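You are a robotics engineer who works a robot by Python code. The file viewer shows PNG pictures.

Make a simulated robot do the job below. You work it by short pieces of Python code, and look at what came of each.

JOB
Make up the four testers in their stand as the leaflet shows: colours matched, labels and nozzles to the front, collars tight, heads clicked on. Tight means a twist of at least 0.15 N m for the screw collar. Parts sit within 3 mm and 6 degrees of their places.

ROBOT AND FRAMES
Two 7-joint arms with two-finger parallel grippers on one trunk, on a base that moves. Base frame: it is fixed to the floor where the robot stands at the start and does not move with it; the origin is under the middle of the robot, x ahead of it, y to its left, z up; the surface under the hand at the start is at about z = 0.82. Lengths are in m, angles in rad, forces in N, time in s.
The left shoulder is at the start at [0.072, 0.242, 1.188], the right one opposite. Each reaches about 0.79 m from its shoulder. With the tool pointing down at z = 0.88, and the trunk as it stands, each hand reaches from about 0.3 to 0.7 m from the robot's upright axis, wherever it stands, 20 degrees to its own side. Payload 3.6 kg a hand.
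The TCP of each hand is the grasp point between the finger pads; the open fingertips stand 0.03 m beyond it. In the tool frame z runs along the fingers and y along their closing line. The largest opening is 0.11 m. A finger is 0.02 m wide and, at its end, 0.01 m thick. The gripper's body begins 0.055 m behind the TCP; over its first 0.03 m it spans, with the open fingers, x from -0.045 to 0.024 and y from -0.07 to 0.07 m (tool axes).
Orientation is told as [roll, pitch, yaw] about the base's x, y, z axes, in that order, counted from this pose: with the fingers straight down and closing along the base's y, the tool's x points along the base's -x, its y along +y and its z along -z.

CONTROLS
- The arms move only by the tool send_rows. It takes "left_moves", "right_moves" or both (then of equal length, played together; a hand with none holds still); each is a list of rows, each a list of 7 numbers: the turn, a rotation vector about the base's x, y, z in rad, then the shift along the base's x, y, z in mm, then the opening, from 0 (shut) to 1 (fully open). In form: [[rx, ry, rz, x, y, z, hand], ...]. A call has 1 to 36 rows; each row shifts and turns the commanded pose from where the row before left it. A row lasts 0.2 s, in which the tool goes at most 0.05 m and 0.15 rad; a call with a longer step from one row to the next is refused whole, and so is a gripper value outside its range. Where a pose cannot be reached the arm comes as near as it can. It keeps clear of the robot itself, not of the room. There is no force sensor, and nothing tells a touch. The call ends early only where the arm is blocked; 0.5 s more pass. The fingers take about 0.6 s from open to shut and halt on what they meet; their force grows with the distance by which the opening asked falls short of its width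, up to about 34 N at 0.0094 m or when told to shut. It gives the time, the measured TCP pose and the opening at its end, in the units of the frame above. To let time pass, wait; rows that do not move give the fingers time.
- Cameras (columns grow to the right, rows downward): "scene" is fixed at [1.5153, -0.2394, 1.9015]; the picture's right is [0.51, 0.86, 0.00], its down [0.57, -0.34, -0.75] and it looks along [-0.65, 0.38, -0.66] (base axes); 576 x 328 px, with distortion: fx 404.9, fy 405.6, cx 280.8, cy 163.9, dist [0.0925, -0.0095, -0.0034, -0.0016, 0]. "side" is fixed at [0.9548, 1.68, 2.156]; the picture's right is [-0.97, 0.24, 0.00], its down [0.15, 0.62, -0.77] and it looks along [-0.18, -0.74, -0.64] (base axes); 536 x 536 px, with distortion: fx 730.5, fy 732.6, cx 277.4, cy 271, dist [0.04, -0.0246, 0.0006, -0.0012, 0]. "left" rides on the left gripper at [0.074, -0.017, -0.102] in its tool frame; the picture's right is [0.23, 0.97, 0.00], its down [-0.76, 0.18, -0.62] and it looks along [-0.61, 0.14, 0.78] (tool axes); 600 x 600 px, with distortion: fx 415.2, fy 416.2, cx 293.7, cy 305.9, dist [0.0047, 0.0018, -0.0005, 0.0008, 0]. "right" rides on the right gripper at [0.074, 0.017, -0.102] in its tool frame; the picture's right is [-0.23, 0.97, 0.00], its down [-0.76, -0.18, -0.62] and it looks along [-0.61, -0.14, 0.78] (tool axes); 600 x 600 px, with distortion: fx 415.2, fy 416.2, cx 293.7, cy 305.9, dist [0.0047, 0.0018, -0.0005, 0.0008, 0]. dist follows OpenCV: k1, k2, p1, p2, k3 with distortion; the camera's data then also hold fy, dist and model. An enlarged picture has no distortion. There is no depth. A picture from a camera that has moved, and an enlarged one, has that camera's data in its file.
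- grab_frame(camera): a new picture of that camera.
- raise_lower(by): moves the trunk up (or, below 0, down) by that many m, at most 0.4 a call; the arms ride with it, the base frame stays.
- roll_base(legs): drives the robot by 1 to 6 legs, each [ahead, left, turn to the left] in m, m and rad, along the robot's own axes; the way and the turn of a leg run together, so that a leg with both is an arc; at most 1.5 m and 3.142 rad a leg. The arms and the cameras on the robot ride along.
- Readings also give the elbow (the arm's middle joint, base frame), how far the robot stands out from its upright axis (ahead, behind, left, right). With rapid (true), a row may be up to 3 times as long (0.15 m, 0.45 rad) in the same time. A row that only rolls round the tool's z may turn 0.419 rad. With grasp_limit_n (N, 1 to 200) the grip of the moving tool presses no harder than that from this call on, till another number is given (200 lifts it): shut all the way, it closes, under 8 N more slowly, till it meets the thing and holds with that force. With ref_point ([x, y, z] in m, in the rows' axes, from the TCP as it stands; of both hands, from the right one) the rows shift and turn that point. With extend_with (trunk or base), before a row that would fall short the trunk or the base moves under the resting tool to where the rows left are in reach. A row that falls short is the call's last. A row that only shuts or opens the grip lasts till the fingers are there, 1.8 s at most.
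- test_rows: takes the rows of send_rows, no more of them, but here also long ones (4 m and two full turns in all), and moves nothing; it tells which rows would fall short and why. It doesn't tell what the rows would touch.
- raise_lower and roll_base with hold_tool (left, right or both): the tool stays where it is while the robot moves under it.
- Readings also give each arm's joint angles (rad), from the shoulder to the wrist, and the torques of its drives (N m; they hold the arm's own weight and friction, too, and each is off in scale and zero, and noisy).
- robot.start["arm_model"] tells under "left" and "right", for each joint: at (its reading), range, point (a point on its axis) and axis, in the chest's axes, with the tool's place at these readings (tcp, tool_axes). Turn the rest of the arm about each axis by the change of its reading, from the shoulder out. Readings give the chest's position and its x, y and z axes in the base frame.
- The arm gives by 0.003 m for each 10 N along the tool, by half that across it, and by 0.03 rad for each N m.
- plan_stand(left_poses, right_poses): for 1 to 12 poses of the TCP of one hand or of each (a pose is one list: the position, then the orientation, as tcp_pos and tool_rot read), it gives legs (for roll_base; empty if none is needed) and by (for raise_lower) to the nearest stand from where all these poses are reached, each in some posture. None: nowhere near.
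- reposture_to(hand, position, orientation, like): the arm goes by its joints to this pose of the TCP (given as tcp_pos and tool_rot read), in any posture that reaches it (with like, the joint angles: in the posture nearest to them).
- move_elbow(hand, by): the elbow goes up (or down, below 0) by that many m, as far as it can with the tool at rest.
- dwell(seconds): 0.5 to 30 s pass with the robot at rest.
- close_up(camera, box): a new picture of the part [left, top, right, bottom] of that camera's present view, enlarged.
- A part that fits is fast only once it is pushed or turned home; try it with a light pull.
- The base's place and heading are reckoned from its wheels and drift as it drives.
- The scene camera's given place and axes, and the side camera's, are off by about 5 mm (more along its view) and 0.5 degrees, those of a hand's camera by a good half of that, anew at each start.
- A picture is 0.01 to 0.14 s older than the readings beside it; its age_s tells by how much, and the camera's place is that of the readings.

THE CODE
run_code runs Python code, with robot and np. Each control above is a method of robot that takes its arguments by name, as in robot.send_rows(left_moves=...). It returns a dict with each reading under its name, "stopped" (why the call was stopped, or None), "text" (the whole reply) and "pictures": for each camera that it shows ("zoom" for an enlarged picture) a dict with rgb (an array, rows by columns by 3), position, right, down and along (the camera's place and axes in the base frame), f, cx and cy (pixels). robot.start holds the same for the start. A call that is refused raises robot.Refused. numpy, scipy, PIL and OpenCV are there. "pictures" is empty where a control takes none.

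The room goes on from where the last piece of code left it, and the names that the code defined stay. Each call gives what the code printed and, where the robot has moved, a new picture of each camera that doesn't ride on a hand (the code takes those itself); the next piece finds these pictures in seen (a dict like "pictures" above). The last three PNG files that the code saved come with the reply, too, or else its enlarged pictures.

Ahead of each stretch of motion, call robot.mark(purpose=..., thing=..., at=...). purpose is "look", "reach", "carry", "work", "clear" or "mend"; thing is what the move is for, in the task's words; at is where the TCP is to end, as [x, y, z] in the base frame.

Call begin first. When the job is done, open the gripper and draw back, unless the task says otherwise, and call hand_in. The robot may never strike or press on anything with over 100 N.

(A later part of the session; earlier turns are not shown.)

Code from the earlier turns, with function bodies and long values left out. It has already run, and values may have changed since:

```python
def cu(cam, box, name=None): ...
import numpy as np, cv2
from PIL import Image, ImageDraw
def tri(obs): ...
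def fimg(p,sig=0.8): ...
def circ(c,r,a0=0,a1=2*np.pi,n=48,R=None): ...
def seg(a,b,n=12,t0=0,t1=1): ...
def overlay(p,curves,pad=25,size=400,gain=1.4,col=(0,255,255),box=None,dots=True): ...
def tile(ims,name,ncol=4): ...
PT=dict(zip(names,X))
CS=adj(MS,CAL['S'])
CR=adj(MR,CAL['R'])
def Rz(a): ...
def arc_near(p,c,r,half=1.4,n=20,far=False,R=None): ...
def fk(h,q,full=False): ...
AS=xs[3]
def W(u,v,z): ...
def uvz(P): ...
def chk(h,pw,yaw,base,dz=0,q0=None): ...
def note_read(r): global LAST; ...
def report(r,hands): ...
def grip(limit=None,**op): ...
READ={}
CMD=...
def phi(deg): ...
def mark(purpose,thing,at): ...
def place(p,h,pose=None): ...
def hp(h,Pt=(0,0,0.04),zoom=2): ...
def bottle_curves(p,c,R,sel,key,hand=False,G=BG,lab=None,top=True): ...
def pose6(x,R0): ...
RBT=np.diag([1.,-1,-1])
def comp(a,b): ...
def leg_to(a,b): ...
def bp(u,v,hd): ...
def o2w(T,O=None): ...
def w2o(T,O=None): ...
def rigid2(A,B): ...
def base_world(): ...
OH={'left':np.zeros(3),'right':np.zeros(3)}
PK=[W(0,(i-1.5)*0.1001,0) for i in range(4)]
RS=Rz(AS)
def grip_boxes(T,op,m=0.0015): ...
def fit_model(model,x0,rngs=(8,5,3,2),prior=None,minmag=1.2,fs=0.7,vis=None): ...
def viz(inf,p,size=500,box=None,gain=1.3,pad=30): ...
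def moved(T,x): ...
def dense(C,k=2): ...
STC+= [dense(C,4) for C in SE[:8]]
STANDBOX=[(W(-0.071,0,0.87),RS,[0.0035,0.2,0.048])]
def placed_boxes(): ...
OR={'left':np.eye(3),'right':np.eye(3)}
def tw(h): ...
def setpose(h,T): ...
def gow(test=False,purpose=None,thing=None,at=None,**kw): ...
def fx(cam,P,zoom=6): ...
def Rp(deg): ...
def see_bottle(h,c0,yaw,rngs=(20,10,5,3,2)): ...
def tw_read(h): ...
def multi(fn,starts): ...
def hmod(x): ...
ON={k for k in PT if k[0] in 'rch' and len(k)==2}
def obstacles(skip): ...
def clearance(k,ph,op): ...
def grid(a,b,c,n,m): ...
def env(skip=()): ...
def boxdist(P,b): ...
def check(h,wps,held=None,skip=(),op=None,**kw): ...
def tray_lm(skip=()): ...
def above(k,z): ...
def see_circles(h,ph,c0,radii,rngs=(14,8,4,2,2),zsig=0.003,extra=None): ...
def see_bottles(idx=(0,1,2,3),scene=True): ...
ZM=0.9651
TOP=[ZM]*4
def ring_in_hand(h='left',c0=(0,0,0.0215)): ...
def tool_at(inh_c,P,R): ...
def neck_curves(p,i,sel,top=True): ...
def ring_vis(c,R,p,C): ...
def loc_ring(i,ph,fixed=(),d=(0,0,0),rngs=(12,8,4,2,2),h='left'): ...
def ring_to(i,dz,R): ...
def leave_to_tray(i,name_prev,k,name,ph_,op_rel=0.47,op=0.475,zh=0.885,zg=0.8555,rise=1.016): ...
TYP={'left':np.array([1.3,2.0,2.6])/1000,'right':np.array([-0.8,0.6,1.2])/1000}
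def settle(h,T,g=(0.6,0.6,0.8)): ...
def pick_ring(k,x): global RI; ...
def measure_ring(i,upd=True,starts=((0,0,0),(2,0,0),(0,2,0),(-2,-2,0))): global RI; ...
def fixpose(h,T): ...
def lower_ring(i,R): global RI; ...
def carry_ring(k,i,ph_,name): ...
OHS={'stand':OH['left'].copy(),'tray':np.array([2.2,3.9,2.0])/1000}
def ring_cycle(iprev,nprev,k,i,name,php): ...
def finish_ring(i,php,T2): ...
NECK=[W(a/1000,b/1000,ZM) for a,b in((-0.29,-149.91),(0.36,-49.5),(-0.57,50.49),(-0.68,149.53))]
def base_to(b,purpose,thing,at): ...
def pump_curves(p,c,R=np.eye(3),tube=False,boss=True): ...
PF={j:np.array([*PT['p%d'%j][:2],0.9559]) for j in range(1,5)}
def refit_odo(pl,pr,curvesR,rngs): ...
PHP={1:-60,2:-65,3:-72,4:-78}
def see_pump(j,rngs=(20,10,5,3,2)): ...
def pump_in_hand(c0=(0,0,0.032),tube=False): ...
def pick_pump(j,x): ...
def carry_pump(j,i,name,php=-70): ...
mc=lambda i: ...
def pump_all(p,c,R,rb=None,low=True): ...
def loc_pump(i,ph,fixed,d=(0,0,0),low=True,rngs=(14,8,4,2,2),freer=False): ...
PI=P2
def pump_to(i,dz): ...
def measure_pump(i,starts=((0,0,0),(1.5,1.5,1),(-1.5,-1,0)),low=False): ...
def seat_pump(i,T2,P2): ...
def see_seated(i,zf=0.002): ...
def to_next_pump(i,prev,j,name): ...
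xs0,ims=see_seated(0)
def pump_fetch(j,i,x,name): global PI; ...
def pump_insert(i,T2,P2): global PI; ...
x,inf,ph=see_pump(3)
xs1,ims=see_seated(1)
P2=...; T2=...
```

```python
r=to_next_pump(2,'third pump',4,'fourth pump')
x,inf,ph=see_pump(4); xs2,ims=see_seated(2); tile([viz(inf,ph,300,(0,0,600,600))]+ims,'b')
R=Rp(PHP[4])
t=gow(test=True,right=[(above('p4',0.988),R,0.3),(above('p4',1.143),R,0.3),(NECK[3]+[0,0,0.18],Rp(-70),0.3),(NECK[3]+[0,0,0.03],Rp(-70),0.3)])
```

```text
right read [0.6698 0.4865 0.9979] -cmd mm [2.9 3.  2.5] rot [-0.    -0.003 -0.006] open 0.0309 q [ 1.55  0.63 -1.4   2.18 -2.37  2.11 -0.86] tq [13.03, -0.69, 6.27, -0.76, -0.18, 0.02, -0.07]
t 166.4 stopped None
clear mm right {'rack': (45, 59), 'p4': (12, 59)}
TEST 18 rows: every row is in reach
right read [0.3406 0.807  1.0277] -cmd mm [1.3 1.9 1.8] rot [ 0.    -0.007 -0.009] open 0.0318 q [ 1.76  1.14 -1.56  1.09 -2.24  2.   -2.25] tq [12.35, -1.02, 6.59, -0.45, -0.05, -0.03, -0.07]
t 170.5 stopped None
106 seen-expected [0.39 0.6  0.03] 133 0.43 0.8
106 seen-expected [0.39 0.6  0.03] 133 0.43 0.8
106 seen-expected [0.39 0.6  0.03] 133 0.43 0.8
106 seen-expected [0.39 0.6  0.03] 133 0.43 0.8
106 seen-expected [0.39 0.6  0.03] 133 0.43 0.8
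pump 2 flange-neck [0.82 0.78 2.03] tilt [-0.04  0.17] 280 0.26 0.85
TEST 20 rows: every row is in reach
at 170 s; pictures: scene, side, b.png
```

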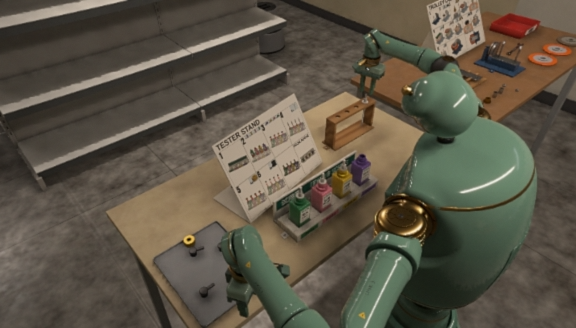

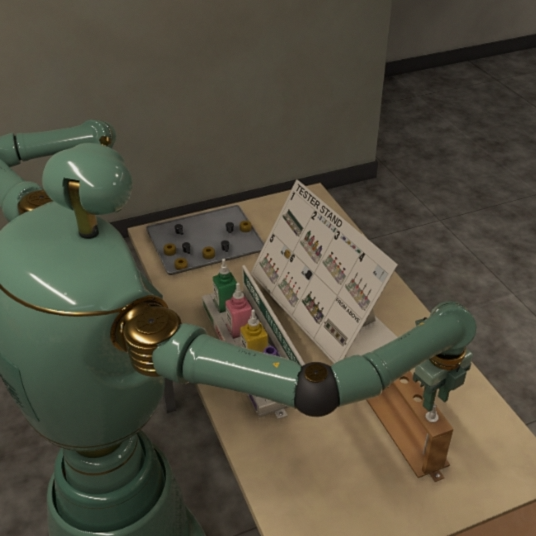

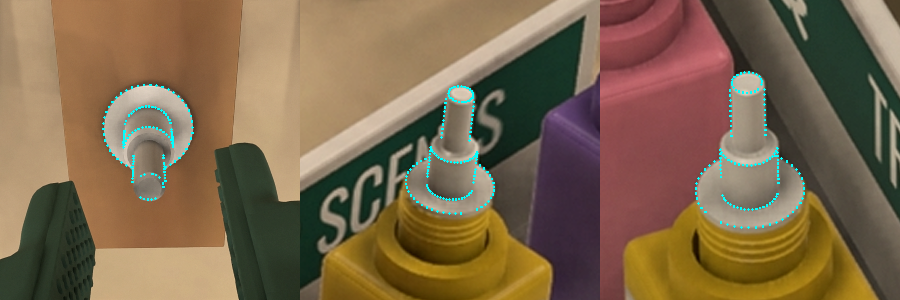

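```python
T2,P2=pump_fetch(4,3,x,'fourth pump')
```

```text
true-read [-0.3  1.6  1.3] OH [0.2 3.5 3.4]
right read [0.3428 0.8088 0.9879] -cmd mm [2.2 3.1 3.3] rot [-0.002 -0.008 -0.009] open 0.0277 q [ 1.65  1.16 -1.53  1.1  -2.19  1.88 -2.18] tq [13.26, 1.09, 6.39, -0.38, -0.18, 0.02, -0.03]
t 171.6 stopped None
right read [0.3416 0.8073 0.9885] -cmd mm [1.  1.6 3.9] rot [-0.002 -0.007 -0.009] open 0.0131 q [ 1.66  1.16 -1.52  1.11 -2.19  1.88 -2.18] tq [11.38, 1.56, 5.51, -0.47, 0.0, 0.41, 0.03]
t 172.8 stopped None
pump in hand [-1.06 -0.08 33.8 ] [-1.36  0.79] 74 0.4 0.84
clear mm right {'rack': (0, 0), 'b3': (15, 59)}
TEST 19 rows: every row is in reach
right read [0.6458 0.5803 1.1278] -cmd mm [2.6 1.2 2.5] rot [ 0.005 -0.006 -0.01 ] open 0.0127 q [ 1.87  0.94 -1.24  2.25 -2.09  2.36 -1.17] tq [10.61, -1.5, 5.62, -2.64, -0.24, -0.08, 0.0]
t 177.1 stopped None
371 flange [  0.47  -0.92 132.83] tip [-0.95 -1.09  8.83] inhand [-0.4  0.  32.2] rb 8.07 469 0.45 0.79
371 flange [  0.47  -0.92 132.83] tip [-0.95 -1.1   8.83] inhand [-0.4  0.  32.2] rb 8.07 469 0.45 0.79
367 flange [  0.46  -0.92 132.82] tip [-0.93 -1.08  8.83] inhand [-0.4  0.1 32.2] rb 8.07 470 0.45 0.78
at 177 s; pictures: scene, side, a.png
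```

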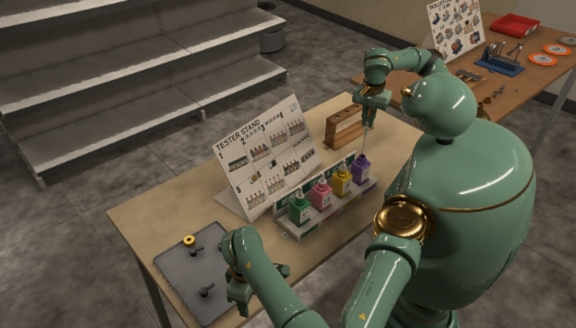

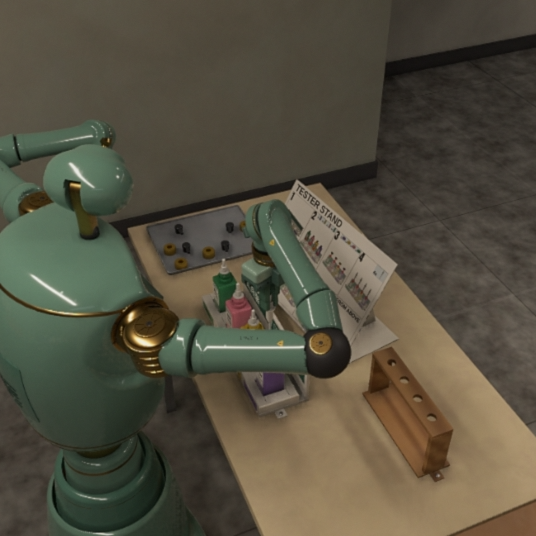

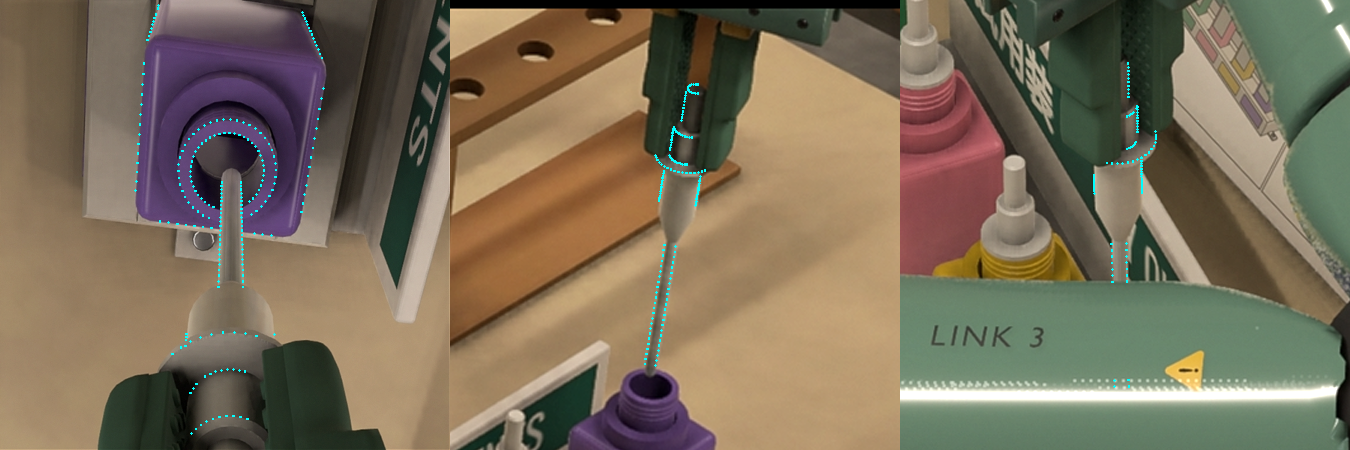

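```python
out=pump_insert(3,T2,P2)
```

```text
right read [0.6438 0.5822 1.0064] -cmd mm [1.6 2.5 1.9] rot [-0.001 -0.004 -0.008] open 0.0127 q [ 1.51  1.   -1.32  2.35 -2.31  2.1  -1.05] tq [9.9, 1.58, 5.75, -1.66, -0.22, -0.05, -0.1]
t 179.4 stopped None
197 flange [-0.01  1.18  9.88] tip [   1.21    0.35 -114.11] inhand [-0.5 -0.2 32.3] rb 8.07 266 0.49 0.74
193 flange [-0.01  1.45  9.95] tip [   0.89    2.58 -114.04] inhand [-0.4 -0.1 31.7] rb 8.07 261 0.54 0.74
198 flange [-0.06  1.05  9.83] tip [   0.29   -0.6  -114.15] inhand [-0.5 -0.  32.4] rb 8.07 267 0.48 0.74
right read [0.6434 0.582  0.9987] -cmd mm [0.9 3.3 2.9] rot [-0.001 -0.004 -0.008] open 0.0127 q [ 1.49  1.   -1.33  2.35 -2.32  2.09 -1.04] tq [8.71, 1.38, 5.22, -0.1, -0.12, 0.0, -0.02]
t 180.3 stopped None
182 flange [-0.32  0.08  2.07] tip [   0.25   -1.27 -121.92] inhand [-0.6 -0.  32.6] rb 8.07 246 0.5 0.74
186 flange [-0.33  0.02  2.01] tip [   0.23   -1.45 -121.98] inhand [-0.6 -0.  32.7] rb 8.07 248 0.48 0.75
at 180 s; pictures: scene, side, a.png
```

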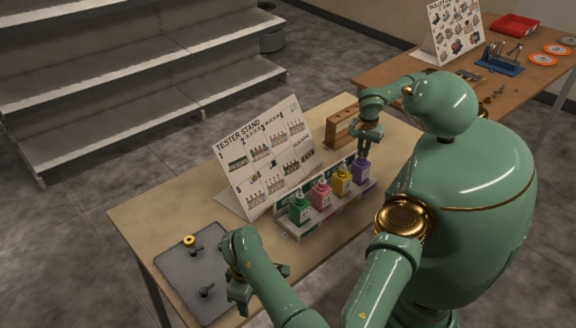

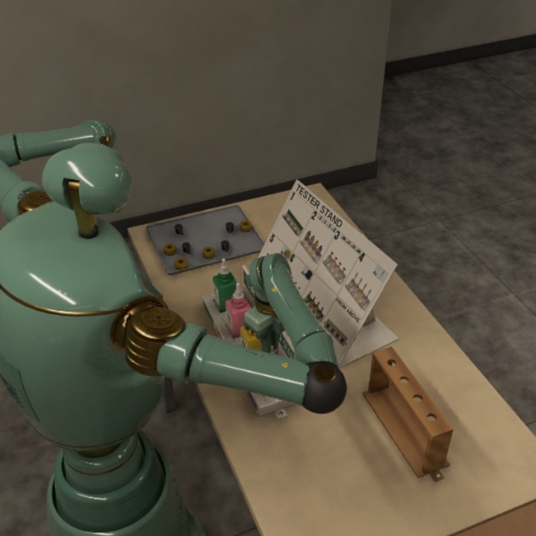

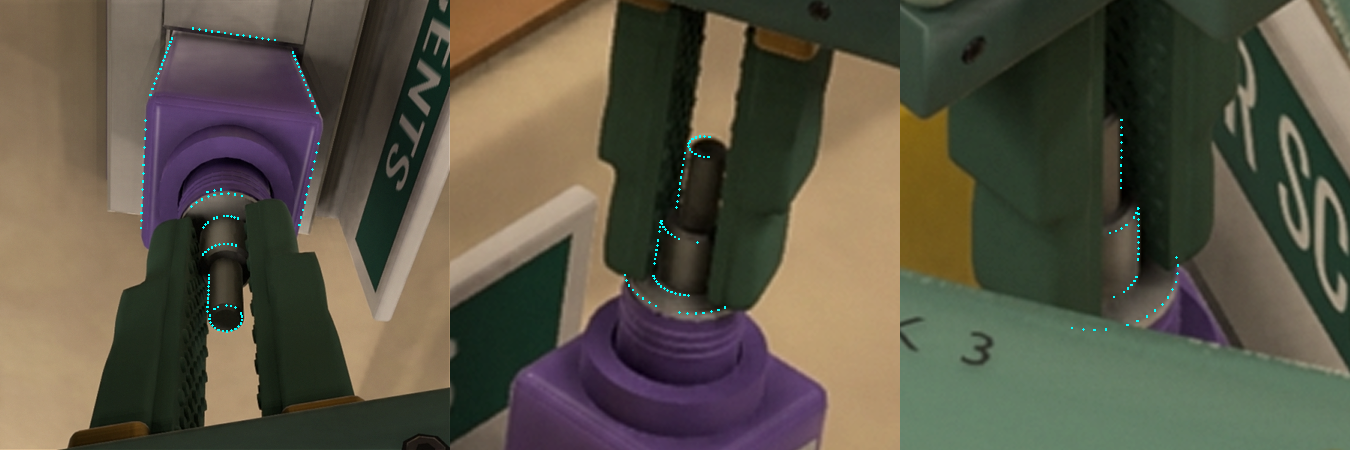

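```python
T=tw('right'); up=np.array([*T[0][:2],1.055]); park=W(-0.07,0.43,1.06)
mark('clear','fourth pump',w2o((park,np.eye(3)))[0]); grip(right=0.28); TOP[3]=1.003
wr=[(up,T[1],0.28,0.15),(park,Rp(-60),0.4)]
check('right',wr,skip=(3,),blend=0.012); r=gow(blend=0.012,right=wr)
xs3,ims=see_seated(3); tile(ims,'a')
ql=np.array([1.6,1.0,-1.5,1.8,2.1,-1.8,1.0])
for B in (bp(0.40,-0.055,164),bp(0.42,-0.04,164),bp(0.425,-0.02,166),bp(0.435,-0.03,165)):
    s=''
    for nm,P in [('c1',above('c1',0.857)),('c3',above('c3',0.857)),('c3hi',above('c3',0.95)),('c4',above('c4',0.9)),('h4',above('h4',0.86)),('mid',W(0,-0.27,1.06)),('pk1',PK[0]+[0,0,0.985]),('pk1hi',PK[0]+[0,0,1.06]),('pk4',PK[3]+[0,0,0.985]),('pk4hi',PK[3]+[0,0,1.06])]:
        q,e,m=chk('left',P,phi(-40),B,0,ql); s+=' %s %s%.2f(j%d)|'%(nm,'' if e<1e-3 else 'FAIL',m.min(),m.argmin()+1)
    print(s)
for k in('c1','c2','c3','c4'): print(k,[(p_,round(clearance(k,p_,0.048)*1000)) for p_ in range(-90,90,10)])
```

```text
right read [0.6432 0.5819 0.9975] -cmd mm [0.7 3.2 1.7] rot [-0.001 -0.004 -0.01 ] open 0.0308 q [ 1.49  0.99 -1.33  2.35 -2.33  2.09 -1.04] tq [9.96, 1.51, 6.24, -0.51, -0.14, -0.01, -0.05]
t 180.8 stopped None
clear mm right {}
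TEST 11 rows: every row is in reach
right read [0.5099 0.8386 1.0592] -cmd mm [2.6 4.2 2.1] rot [ 0.001 -0.007 -0.006] open 0.0437 q [ 1.59  1.68 -1.27  1.94 -2.23  2.14 -2.31] tq [5.29, 0.87, 7.14, -1.17, -0.21, 0.11, 0.06]
t 183.7 stopped None
pump 3 flange-neck [0.1  0.69 2.12] tilt [0.07 0.06] 281 0.27 0.86
 c1 0.95(j5)| c3 0.13(j4)| c3hi 0.00(j4)| c4 0.18(j4)| h4 0.60(j4)| mid 0.12(j4)| pk1 0.19(j4)| pk1hi 0.21(j4)| pk4 0.34(j2)| pk4hi 0.34(j2)|
 c1 0.94(j5)| c3 0.21(j4)| c3hi 0.09(j4)| c4 0.27(j4)| h4 0.70(j4)| mid 0.19(j4)| pk1 0.24(j4)| pk1hi 0.26(j4)| pk4 0.39(j2)| pk4hi 0.39(j2)|
 c1 0.97(j5)| c3 0.27(j4)| c3hi 0.16(j4)| c4 0.34(j4)| h4 0.78(j2)| mid 0.24(j4)| pk1 0.26(j4)| pk1hi 0.29(j4)| pk4 0.41(j2)| pk4hi 0.41(j2)|
 c1 0.97(j5)| c3 0.28(j4)| c3hi 0.17(j4)| c4 0.34(j4)| h4 0.79(j2)| mid 0.26(j4)| pk1 0.30(j4)| pk1hi 0.32(j4)| pk4 0.40(j2)| pk4hi 0.40(j2)|
c1 [(-90, 0), (-80, 0), (-70, -3), (-60, -3), (-50, -3), (-40, -3), (-30, -3), (-20, -3), (-10, 0), (0, 6), (10, 1), (20, -3), (30, -3), (40, -3), (50, -3), (60, -3), (70, -3), (80, -1)]
c2 [(-90, 9), (-80, 10), (-70, 10), (-60, 9), (-50, 6), (-40, 2), (-30, 1), (-20, -1), (-10, -1), (0, 0), (10, -1), (20, 0), (30, 0), (40, 2), (50, 5), (60, 9), (70, 11), (80, 9)]
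c3 [(-90, 4), (-80, 3), (-70, -2), (-60, -3), (-50, -3), (-40, -3), (-30, -3), (-20, -3), (-10, -2), (0, 0), (10, -2), (20, -3), (30, -3), (40, -3), (50, -3), (60, -3), (70, -3), (80, 2)]
c4 [(-90, -3), (-80, -3), (-70, -3), (-60, -3), (-50, -3), (-40, -1), (-30, 3), (-20, 8), (-10, 14), (0, 19), (10, 14), (20, 9), (30, 4), (40, 0), (50, -3), (60, -3), (70, -3), (80, -3)]
at 184 s; pictures: scene, side, a.png
```

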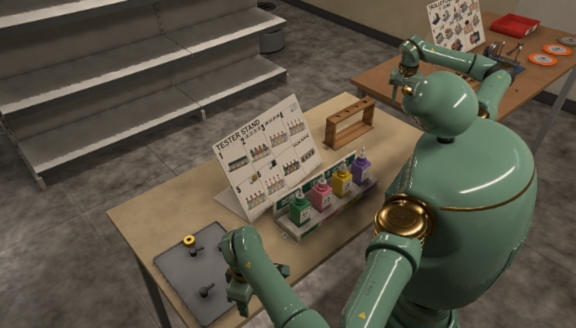

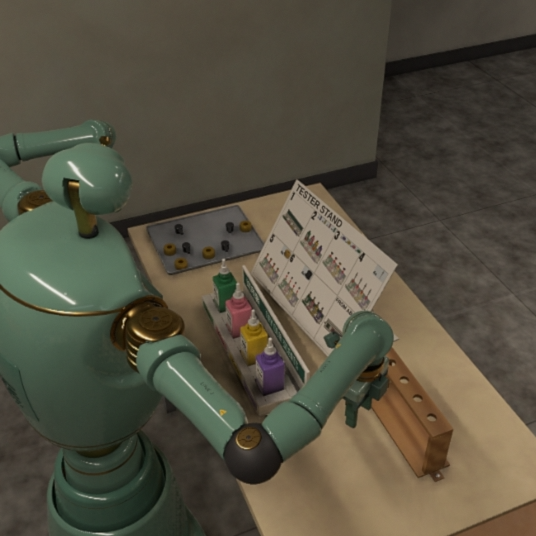

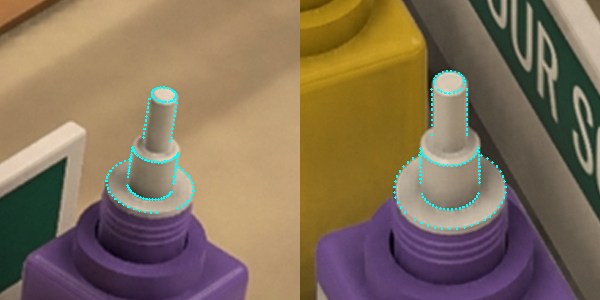

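```python
def base_to(b,purpose,thing,at):
    a=base_world(); lg=leg_to(a,b); print(lg); mark(purpose,thing,w2o((np.array(at),np.eye(3)))[0])
    R0_={h:READ[h] for h in READ}; C0_=dict(CMD)
    r=robot.roll_base(legs=[lg]); note_read(r)
    O=rigid2([R0_[h][0] for h in R0_],[READ[h][0] for h in R0_])
    for h in CMD: CMD[h]=(*o2w(C0_[h],O),C0_[h][2])
    report(r,CMD); return r
r=base_to(bp(0.43,-0.025,165.5),'reach','first collar',above('c2',0.8575))
pl=cu('left',[0,0,600,600]); q2=place(pl,'left',o2w(READ['left']))
def finger_edges(T,op):
    p,R=T[:2]; out=[]
    for s in(-1,1):
        y=s*(op/2+0.0007); P=lambda x,y,z:p+R@np.array([x,y,z])
        out+=[seg(P(-0.0097,y,0.0292),P(0.0097,y,0.0292),8,0.15,0.85)]+[seg(P(x,y,0.028),P(x,y,-0.03),12) for x in(-0.0097,0.0097)]
    return out
T=o2w(READ['right']); pD=fx('side',T[0]); pS=fx('scene',T[0])
tile([overlay(q2,tray_lm(),size=500,box=(0,0,600,600))]+[overlay(p,finger_edges(T,LAST['right_opening']),size=500,pad=60) for p in(pD,pS)],'a')
```

```text
[-0.034183976190458806, 0.05448203019532467, -0.5111669123997693]
left read [0.7777 0.0498 1.0179] -cmd mm [ 2.9  0.6 -1.6] rot [ 0.003 -0.003  0.001] open 0.0502 q [ 1.63  1.76 -1.44  2.14  2.25 -1.96  1.3 ] tq [4.0, 0.37, 5.39, -0.37, -0.01, -0.17, -0.06]
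right read [0.7658 1.0274 1.0601] -cmd mm [4.4 3.  3. ] rot [-0.004 -0.005 -0.005] open 0.0437 q [ 1.59  1.68 -1.27  1.94 -2.23  2.14 -2.31] tq [4.91, 1.01, 7.37, -1.69, -0.22, 0.11, -0.06]
t 185.6 stopped None
at 186 s; pictures: scene, side, a.png
```

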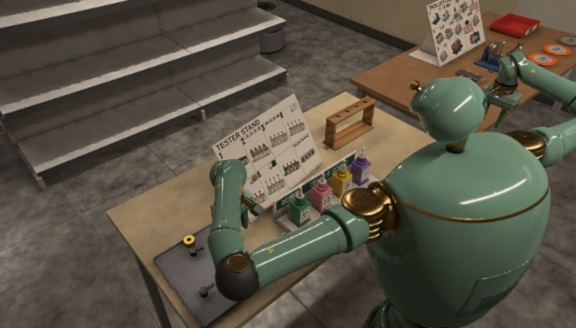

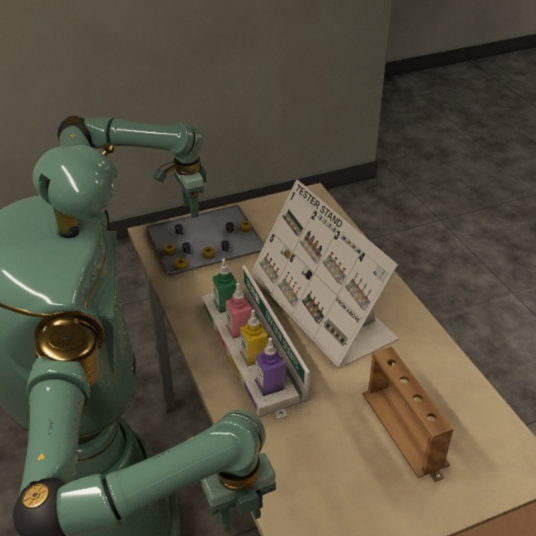

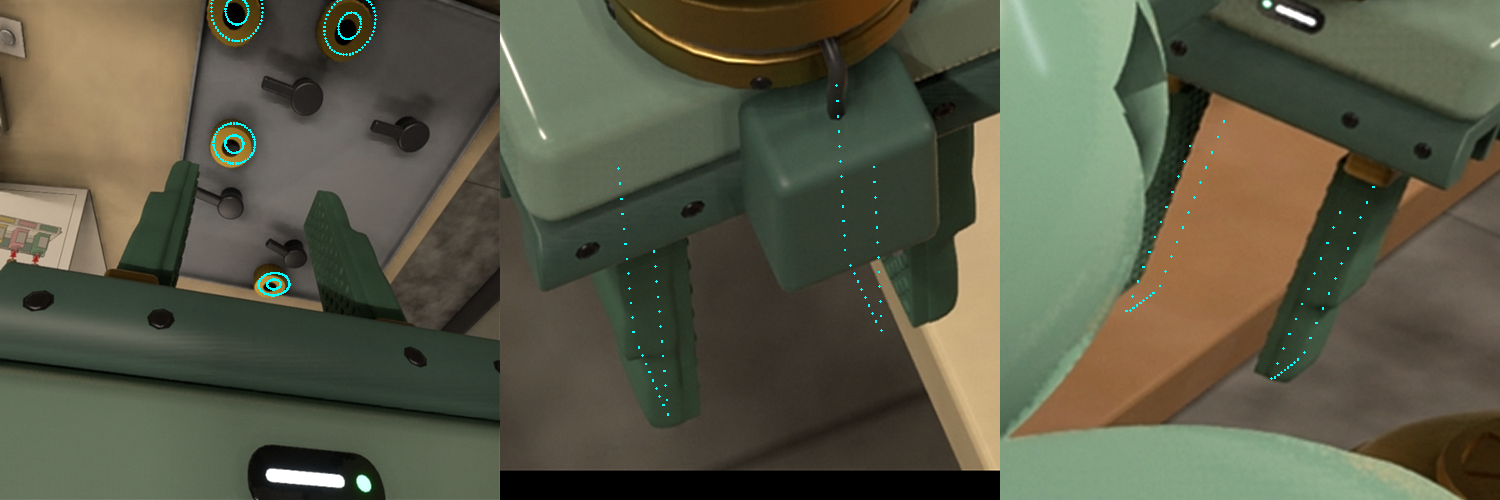

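```python
fimg(pl)
def mod(x):
    O=np.r_[x[:3],0]; T=o2w(READ['left'],O); q=place(pl,'left',(T[0]+[0,0,x[3]],T[1])); gb=grip_boxes(T,LAST['left_opening']); out=[(q,C,gb) for C in tray_lm()]
    T=o2w(READ['right'],O); T=(T[0]+x[4:7],T[1]); gb=grip_boxes(T,LAST['right_opening'],-0.001)
    return out+[(p,C,gb) for p in(pD,pS) for C in finger_edges(T,LAST['right_opening'])]
def one(th):
    c=o2w(READ['left'])[0]; t=c-Rz(th)@READ['left'][0]
    x,inf=fit_model(mod,np.r_[t[:2],th,0,0,0,0],rngs=(10,6,4,2,2),prior=lambda x:x[3:]/0.0015); print(x,inf['n'],inf['med'],inf['inl']); return x,inf
x,inf=multi(one,[-0.0792,-0.075,-0.072,-0.069])
tile([viz(inf,pl,450,(0,0,600,600)),viz(inf,pD,450,pad=60),viz(inf,pS,450,pad=60)],'a')
rim=tri([(CS,409/.6,630/.6),(CR,915,556)]); print('rim',rim)
```

```text
287 [ 0.0171  0.0345 -0.0694 -0.0003  0.0019 -0.004   0.002 ] 322 0.27 0.89
287 [ 0.0171  0.0345 -0.0694 -0.0003  0.0019 -0.004   0.0018] 323 0.27 0.89
294 [ 0.0171  0.0338 -0.0685 -0.0003  0.0003  0.0006 -0.0006] 327 0.26 0.9
276 [ 0.0171  0.0335 -0.0681 -0.0003 -0.0006  0.0029 -0.0016] 314 0.26 0.88
rim (array([0.5914, 0.0402, 0.8292]), [np.float64(0.8), np.float64(0.8)])
at 186 s; pictures: a.png
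```

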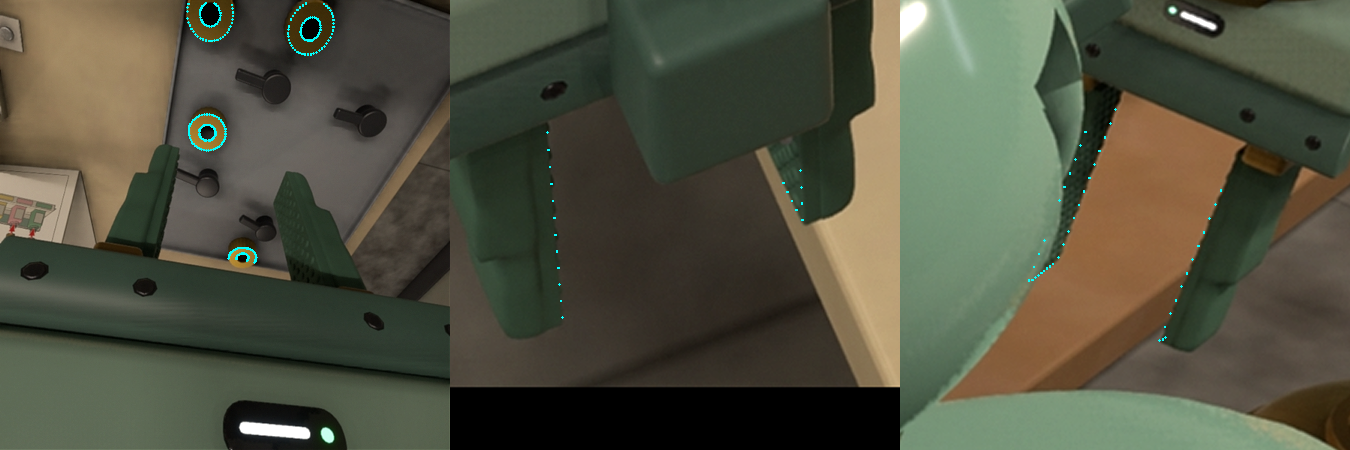

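```python
ODO=np.r_[x[:3],0]; a=base_world(); print(uvz([*a[:2],0]),np.degrees(a[2]-AS))
OR['left']=np.eye(3); OH['left']=np.array([2.4,1.5,1.0])/1000; TYP['left']=np.array([2.0,1.0,1.5])/1000
PHC=dict(c4=0,c2=68,c1=0,c3=-88)
k='c4'; R=Rp(PHC[k])
wl=[(above(k,0.94),R,0.44),(above(k,0.889),R,0.44,0.07)]
r=gow(purpose='reach',thing='first collar',at=above(k,0.8575),blend=0.03,left=wl)
def see_collar(k):
    ph=hp('left',(0,0,0.05),2)
    x,inf=see_circles('left',ph,PT[k],(0.0075,0.01705),rngs=(20,12,6,3,2)); return x,inf,ph
x,inf,ph=see_collar(k); tile([viz(inf,ph,600,(0,0,600,600))],'a')
```

```text
[ 0.4299 -0.0255  0.    ] 165.59374383238935
TEST 9 rows: every row is in reach
left read [0.851  0.0152 0.8879] -cmd mm [ 4.6  2.3 -0.1] rot [ 0.001 -0.006  0.004] open 0.0484 q [ 1.64  1.94 -1.93  2.15  1.76 -1.42  0.91] tq [0.64, -0.24, 5.0, 0.26, 0.02, -0.24, 0.03]
t 188.4 stopped None
seen-expected mm [-1.3  -0.04  1.27] 128 0.42 0.92
at 188 s; pictures: scene, side, a.png
```

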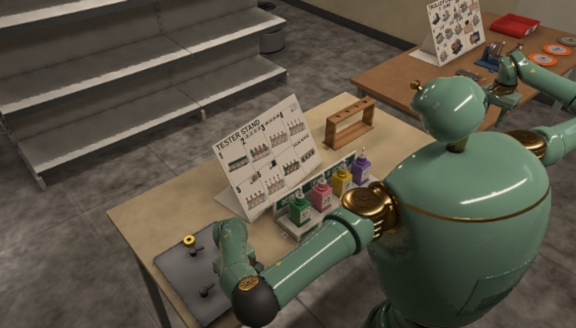

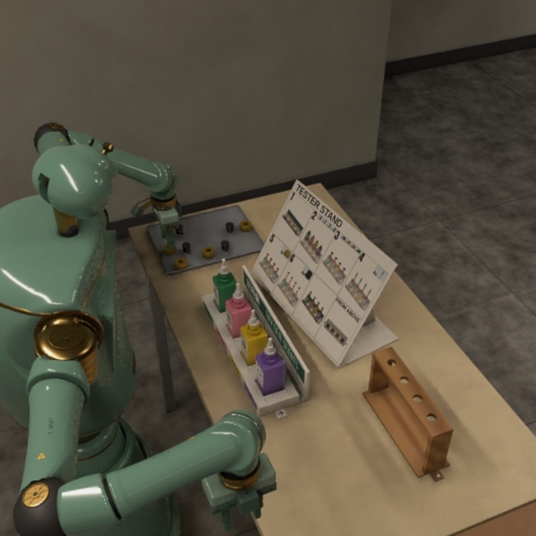

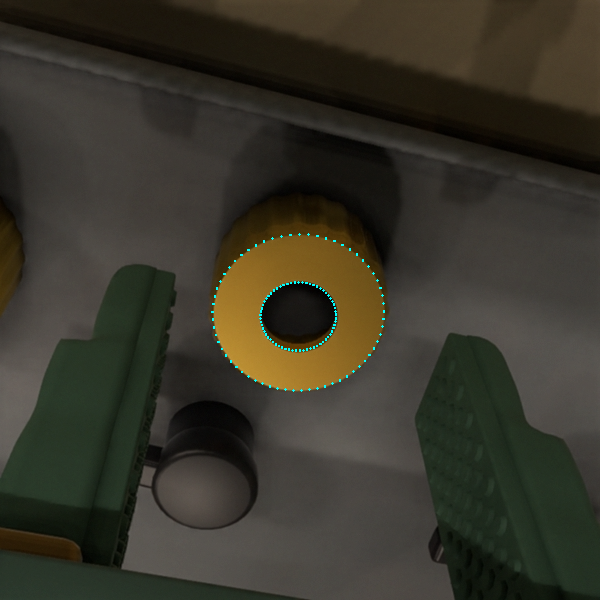

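```python
CH=0.0192
def collar_in_hand(c0=(0,0,0.014),stem=False,rngs=(20,10,5,3,2),tilt=0.01):
    ph=hp('left',(0,0,0.02),2.2); q=place(ph,'left'); gb=grip_boxes((np.zeros(3),np.eye(3)),LAST['left_opening'],0.001)
    def mod(x):
        c,R=pose6([*x,0],RBT); occ=gb+([(c+R@[0,0,0.017],R,[0.007,0.007,0.0168])] if stem else [])
        return [(q,circ(c,r_,n=64,R=R),occ) for r_ in(0.0075,0.01705)]
    x,inf=fit_model(mod,[*c0,0,0],rngs=rngs,prior=lambda x:x[3:]/tilt); print('collar in hand',np.round(x[:3]*1000,2),np.round(np.degrees(x[3:]),2),inf['n'],inf['med'],inf['inl'])
    return pose6([*x,0],RBT),inf,ph
def pick_collar(k,x,zg=0.8580,op=0.44):
    global CI
    R=Rp(PHC[k]); T=tw('left'); settle('left',(T[0]-(x-PT[k]),T[1]))
    gow(test=None,v=0.05,blend=0.005,left=[(above(k,0.878),R,op),(above(k,zg),R,op)])
    CI,inf,ph=collar_in_hand()
    if abs(CI[0][0])>0.0009 and inf['inl']>0.7:
        T=tw('left'); gow(test=None,v=0.02,left=[(T[0]+T[1]@[CI[0][0],CI[0][1]*0.5,0],T[1],op)])
    r=grip(limit=14,left=0); CI,inf,ph=collar_in_hand(); ON.discard(k); tile([viz(inf,ph,450,(0,0,600,600))],'a'); return r
r=pick_collar(k,x)
```

```text
true-read [-1.  -0.4 -0.2] OH [2.1 0.9 1. ]
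left read [0.8509 0.0166 0.8552] -cmd mm [ 4.2  3.  -1.8] rot [ 0.003 -0.005  0.004] open 0.0484 q [ 1.61  1.88 -2.03  2.1   1.66 -1.28  0.88] tq [1.09, 0.51, 4.81, 0.59, -0.05, -0.22, 0.01]
t 189.6 stopped None
collar in hand [-0.75 -0.11 11.48] [-0.06 -0.27] 128 0.53 0.7
left read [0.851  0.0169 0.8554] -cmd mm [ 4.3  3.3 -1.6] rot [ 0.003 -0.005  0.004] open 0.0354 q [ 1.61  1.88 -2.03  2.1   1.66 -1.28  0.89] tq [1.05, 0.05, 4.5, 0.44, -0.04, -0.18, -0.04]
t 190.8 stopped None
collar in hand [-1.12 -0.16 11.06] [-0.05  0.11] 120 0.72 0.76
at 191 s; pictures: scene, side, a.png
```

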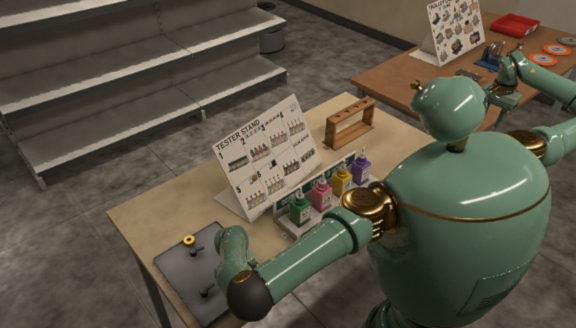

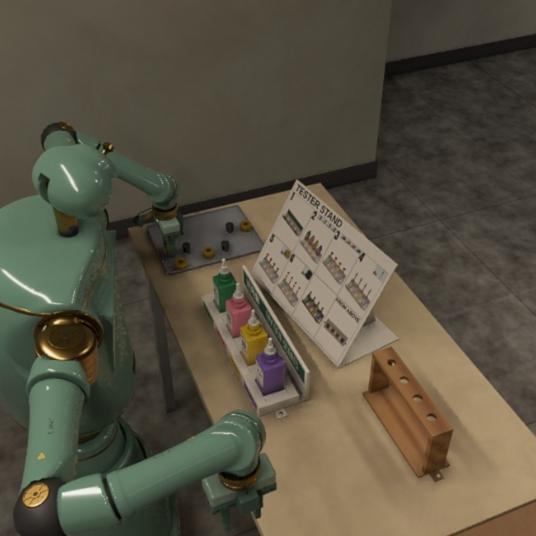

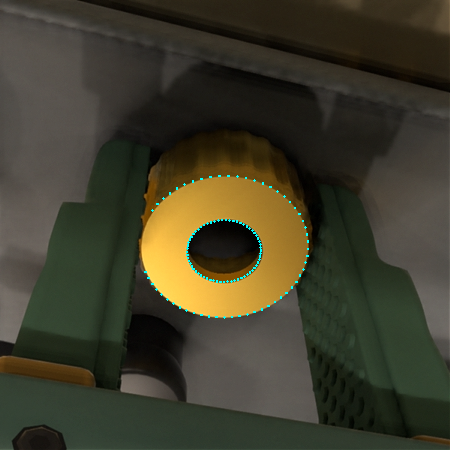

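```python
PUMP=[xs0[:3],xs1[:3],xs2[:3],xs3[:3]]
AX=[np.array([*((NECK[i][:2]+PUMP[i][:2])/2),ZM]) for i in range(4)]
def col_to(i,dz,R): return AX[i]+[0,0,dz]-R@CI[0]
def carry_collar(i,name,php=20):
    T=tw('left'); R=Rp(php); OH['left']=OHS['stand'].copy(); T=tw('left'); hv=col_to(i,0.044,R)
    wl=[(T[0]+[0,0,0.045],T[1],0,0.12),(W(-0.02,-0.27,1.052),R,0),(np.array([*hv[:2],1.054]),R,0),(hv,R,0,0.05)]
    check('left',wl,held=(np.array([0,0,0.021]),[0.018,0.018,0.01]),op=0.036,skip=(i,),blend=[0.03,0.05,0.012])
    return gow(purpose='carry',thing=name,at=col_to(i,0.012,R),blend=[0.03,0.05,0.012],left=wl)
def loc_collar(i,ph,fixed=(),d=(0,0,0),rngs=(12,8,4,2,2)):
    T0=tw('left'); T0=(T0[0]+np.array(d)/1000,T0[1]); sel={}; op=LAST['left_opening']; fimg(ph)
    cb=NECK[i]-[0,0,0.135]; bb=[(cb+[0,0,0.054],RS,[0.0235,0.0235,0.0535])]
    def mod(x):
        T=moved(T0,x); q=place(ph,'left',T); c,R=comp(T,(CI[0]+x[6:9],CI[1])); gb=grip_boxes(T,op)
        col=[(c-R@[0,0,CH/2],R@Rz(a),[0.0175,0.0075,CH/2]) for a in(0,np.pi/4,np.pi/2,3*np.pi/4)]
        stem=[(PUMP[i]+[0,0,0.025],RS,[0.004,0.004,0.0098]),(PUMP[i]+[0,0,0.0075],RS,[0.006,0.006,0.0072])]
        out=[(q,C,gb+col+stem+[(W(0,0,0.835),RS,[0.05,0.205,0.016])]) for C in bottle_curves(q,cb,RS,sel,0,top=False)]
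        out+=[(q,C,gb+col+placed_boxes()+STANDBOX) for C in STC]
        out+=[(q,circ(c,r_,n=48,R=R),gb+stem) for r_ in(0.0075,0.01705)]
        if c[2]<PUMP[i][2]+0.03: out+=[(q,circ(PUMP[i]+[0,0,0.0354],0.0036,n=24),gb)]
        for p in fixed:
            out+=[(p,C,gb+stem) for C in(circ(c,0.0075,n=40,R=R),circ(c,0.01705,n=64,R=R),arc_near(p,c-R@[0,0,CH],0.0178,1.2,n=30,R=R))]
        return out
    x,inf=fit_model(mod,np.zeros(9),rngs=rngs,prior=lambda x:x/np.array([.01,.01,.003,.004,.004,.01,.001,.0003,.001]))
    T=moved(T0,x); ci=CI[0]+x[6:9]; c,R=comp(T,(ci,CI[1])); print('deg',np.round(np.degrees(x[3:6]),2),'| collar top-axis',np.round(RS.T@(c-AX[i])*1000,2),'inhand',np.round(ci*1000,2),inf['n'],inf['med'],inf['inl'])
    return (T,ci),inf
def measure_collar(i,starts=((0,0,0),(2,0,0),(0,2,0),(-2,-2,0)),scene=True):
    ph=hp('left',(0,0,0.045),1.4); c,_=comp(tw('left'),CI); pD=fx('side',c); pS=fx('scene',c)
    (T2,ci),inf=multi(lambda d:loc_collar(i,ph,(pD,pS) if scene else (pD,),d),starts)
    tile([viz(inf,ph,450,(0,0,600,600)),viz(inf,pD,450,pad=70),viz(inf,pS,450,pad=50) if scene else Image.fromarray(pS['rgb'])],'a',3); return T2,ci
OHS['stand']=np.array([1.5,2.5,0.3])/1000
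r=carry_collar(3,'first collar')
if r: T2,ci=measure_collar(3)
```

```text
clear mm left {'b0': (18, 27), 'b1': (19, 34), 'b2': (19, 40)}
TEST 24 rows: every row is in reach
left read [0.6488 0.5882 1.0174] -cmd mm [ 3.5  4.1 -2.5] rot [ 0.004 -0.001  0.002] open 0.0354 q [ 1.75  0.01 -1.57  1.42  2.23 -1.91  2.63] tq [13.33, -0.03, 5.8, -0.53, 0.02, -0.18, -0.03]
t 196.7 stopped None
363 deg [0.19 0.4  0.37] | collar top-axis [ 1.92  0.79 40.8 ] inhand [-1.69 -0.05 12.23] 454 0.5 0.8
363 deg [0.19 0.4  0.37] | collar top-axis [ 1.92  0.79 40.8 ] inhand [-1.69 -0.05 12.24] 454 0.5 0.8
363 deg [0.19 0.4  0.37] | collar top-axis [ 1.92  0.79 40.8 ] inhand [-1.69 -0.05 12.23] 454 0.5 0.8
345 deg [ 1.02 -0.18  0.11] | collar top-axis [ 1.03 -0.58 45.98] inhand [-0.76 -0.31 10.42] 426 0.33 0.81
at 197 s; pictures: scene, side, a.png
```

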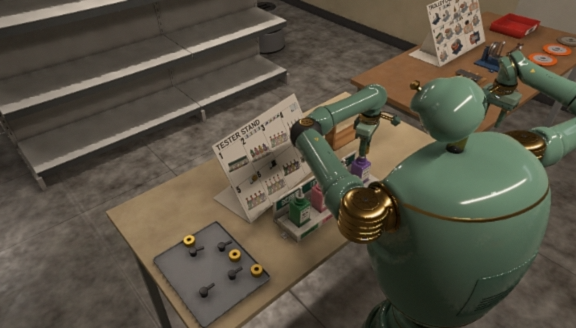

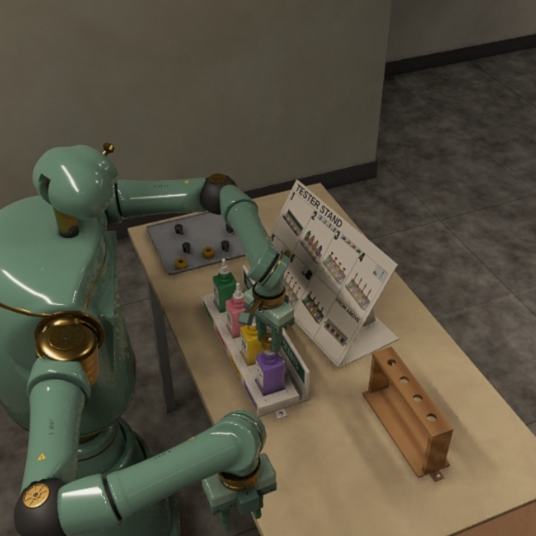

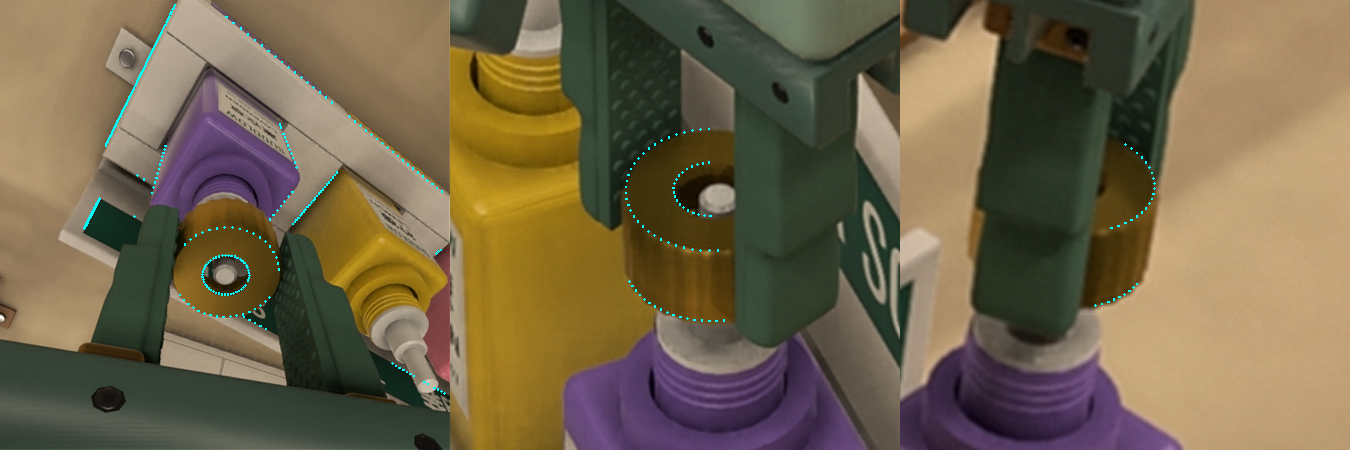

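```python
CI=(ci,CI[1]); fixpose('left',T2); R=Rp(20)
r=gow(test=None,v=0.03,blend=0.002,left=[(col_to(3,0.036,R),R,0),(col_to(3,0.0240,R),R,0)])
T2,ci=measure_collar(3,((0,0,0),(1,1,1)))
```

```text
true-read [0.  0.1 0.7]
left read [0.6482 0.5859 1.0008] -cmd mm [ 4.7  3.  -2.3] rot [ 0.002 -0.002  0.002] open 0.0354 q [ 1.72  0.02 -1.59  1.42  2.19 -1.89  2.61] tq [13.06, -0.9, 5.72, -0.39, -0.07, -0.1, -0.05]
t 198.0 stopped None
353 deg [0.22 0.43 0.39] | collar top-axis [ 1.04 -0.63 24.39] inhand [-1.68 -0.1  12.31] 447 0.44 0.79
353 deg [0.22 0.43 0.39] | collar top-axis [ 1.04 -0.63 24.39] inhand [-1.68 -0.1  12.32] 447 0.44 0.79
at 198 s; pictures: scene, side, a.png
```

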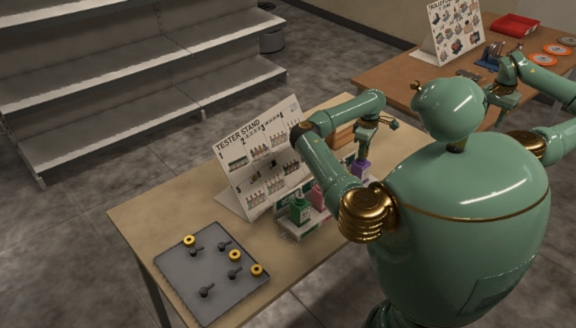

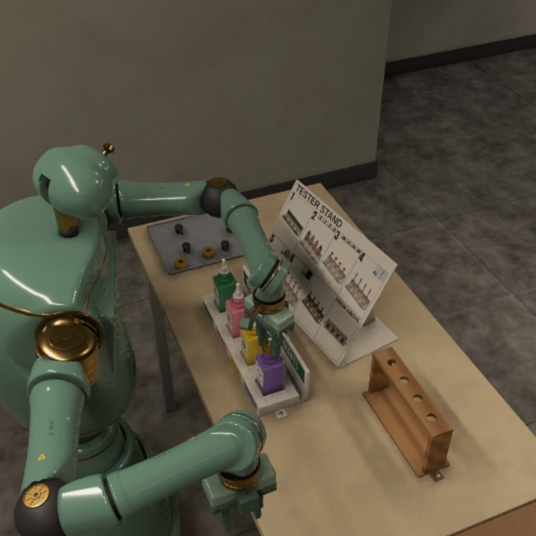

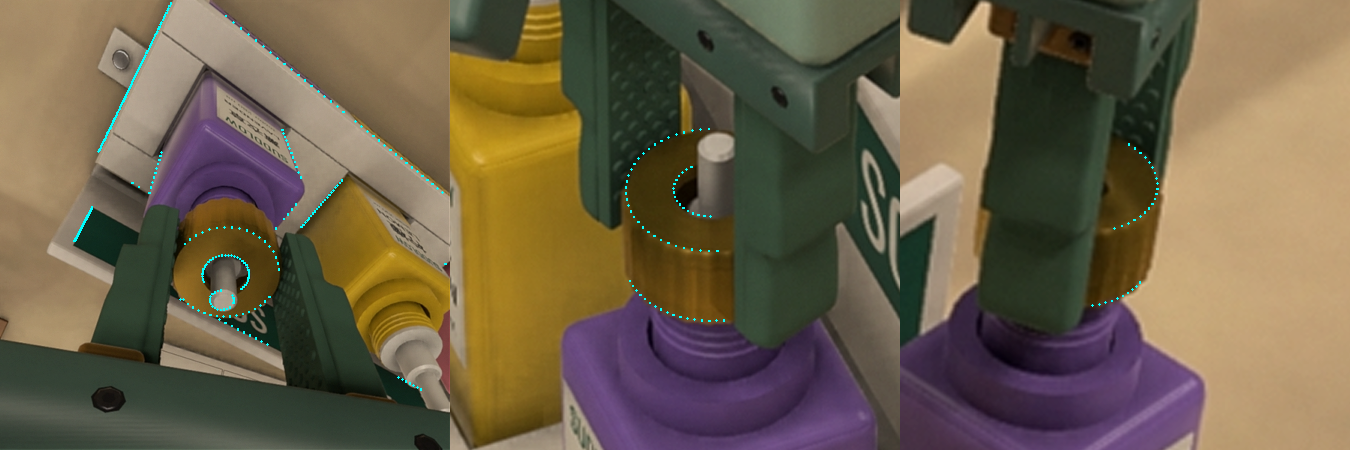

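```python
def wrench(h,tq0,r=None):
    r=r or LAST; q=np.array(r[h+'_joint angles']); p,R_,P,A=fk(h,q,True); J=np.vstack([np.cross(A,p-P).T,A.T]); Rc=Rz(ODO[2])@np.array(r['chest axes']).T
    d=np.array(r[h+'_joint torques'])-tq0; w=1/np.array([.6,.6,.35,.35,.1,.1,.05])
    F=np.linalg.lstsq(np.vstack([J.T*w[:,None],np.diag([0,0,0,2,2,0])]),np.r_[d*w,np.zeros(6)],rcond=None)[0]
    return np.round(RS.T@Rc@F[:3],1),np.round(RS.T@Rc@F[3:],2)
TQ0=np.array(LAST['left_joint torques'])
CI=(ci,CI[1]); fixpose('left',T2)
r=gow(test=None,v=0.012,blend=0.001,left=[(col_to(3,0.0225,R),R,0),(col_to(3,0.0130,R),R,0)])
print('exerted',wrench('left',TQ0))
T2,ci=measure_collar(3,((0,0,0),(0,0,2),(0,0,4)))
```

```text
true-read [0.2 0.7 1. ]
left read [0.6481 0.5842 0.9906] -cmd mm [ 5.8  0.9 -1.1] rot [ 0.004 -0.001  0.002] open 0.0354 q [ 1.7   0.02 -1.59  1.42  2.16 -1.87  2.6 ] tq [13.41, -0.29, 5.82, -0.21, -0.07, -0.12, -0.01]
t 199.3 stopped None
exerted (array([ 0.4, -1.7,  0.8]), array([0.23, 0.07, 0.04]))
334 deg [0.29 0.31 0.4 ] | collar top-axis [ 0.13 -0.45 13.77] inhand [-1.57 -0.31 11.97] 417 0.44 0.8
334 deg [0.28 0.31 0.4 ] | collar top-axis [ 0.13 -0.45 13.77] inhand [-1.57 -0.31 12.  ] 417 0.43 0.8
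334 deg [0.28 0.31 0.4 ] | collar top-axis [ 0.13 -0.45 13.77] inhand [-1.59 -0.31 12.02] 417 0.43 0.8
at 199 s; pictures: scene, side, a.png
```

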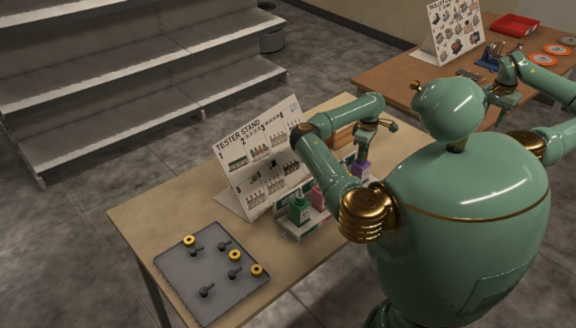

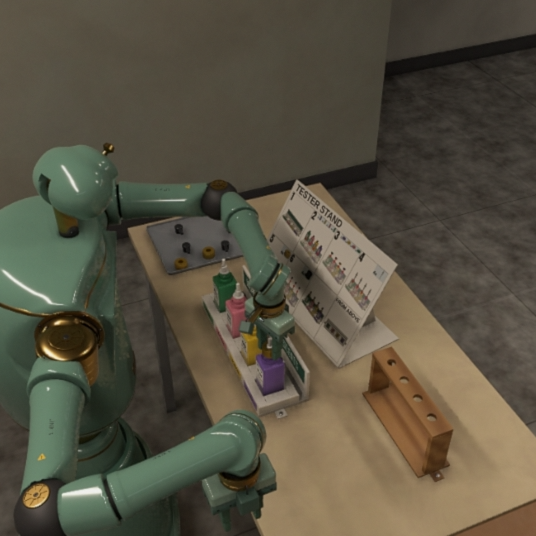

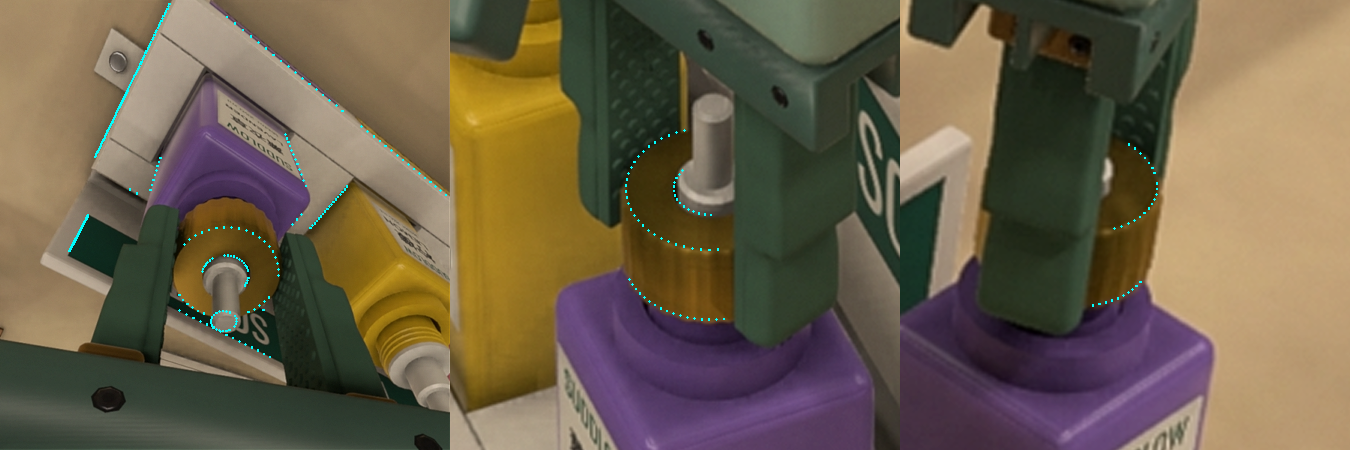

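```python
CI=(ci,CI[1]); fixpose('left',T2)
r=gow(test=None,v=0.012,left=[(col_to(3,0.0095,R),R,0)])
print('exerted',wrench('left',TQ0))
T2,ci=measure_collar(3,((0,0,0),(0,0,2)))
```

```text
true-read [-0.6  2.2  0.2]
left read [0.6473 0.5862 0.9879] -cmd mm [5.3 2.5 0.5] rot [ 0.002 -0.002  0.002] open 0.0354 q [ 1.7   0.01 -1.6   1.41  2.15 -1.87  2.6 ] tq [10.91, -0.48, 4.44, -0.52, -0.1, 0.06, -0.09]
t 200.0 stopped None
exerted (array([-0.7,  0.2, -5.2]), array([ 0.23, -0.14, -0.04]))
315 deg [0.34 0.4  0.31] | collar top-axis [ 0.04 -0.01 11.31] inhand [-1.57 -0.33 12.01] 409 0.43 0.77
310 deg [0.34 0.41 0.31] | collar top-axis [ 0.04 -0.01 11.31] inhand [-1.58 -0.33 12.03] 408 0.43 0.76
at 200 s; pictures: scene, side, a.png
```

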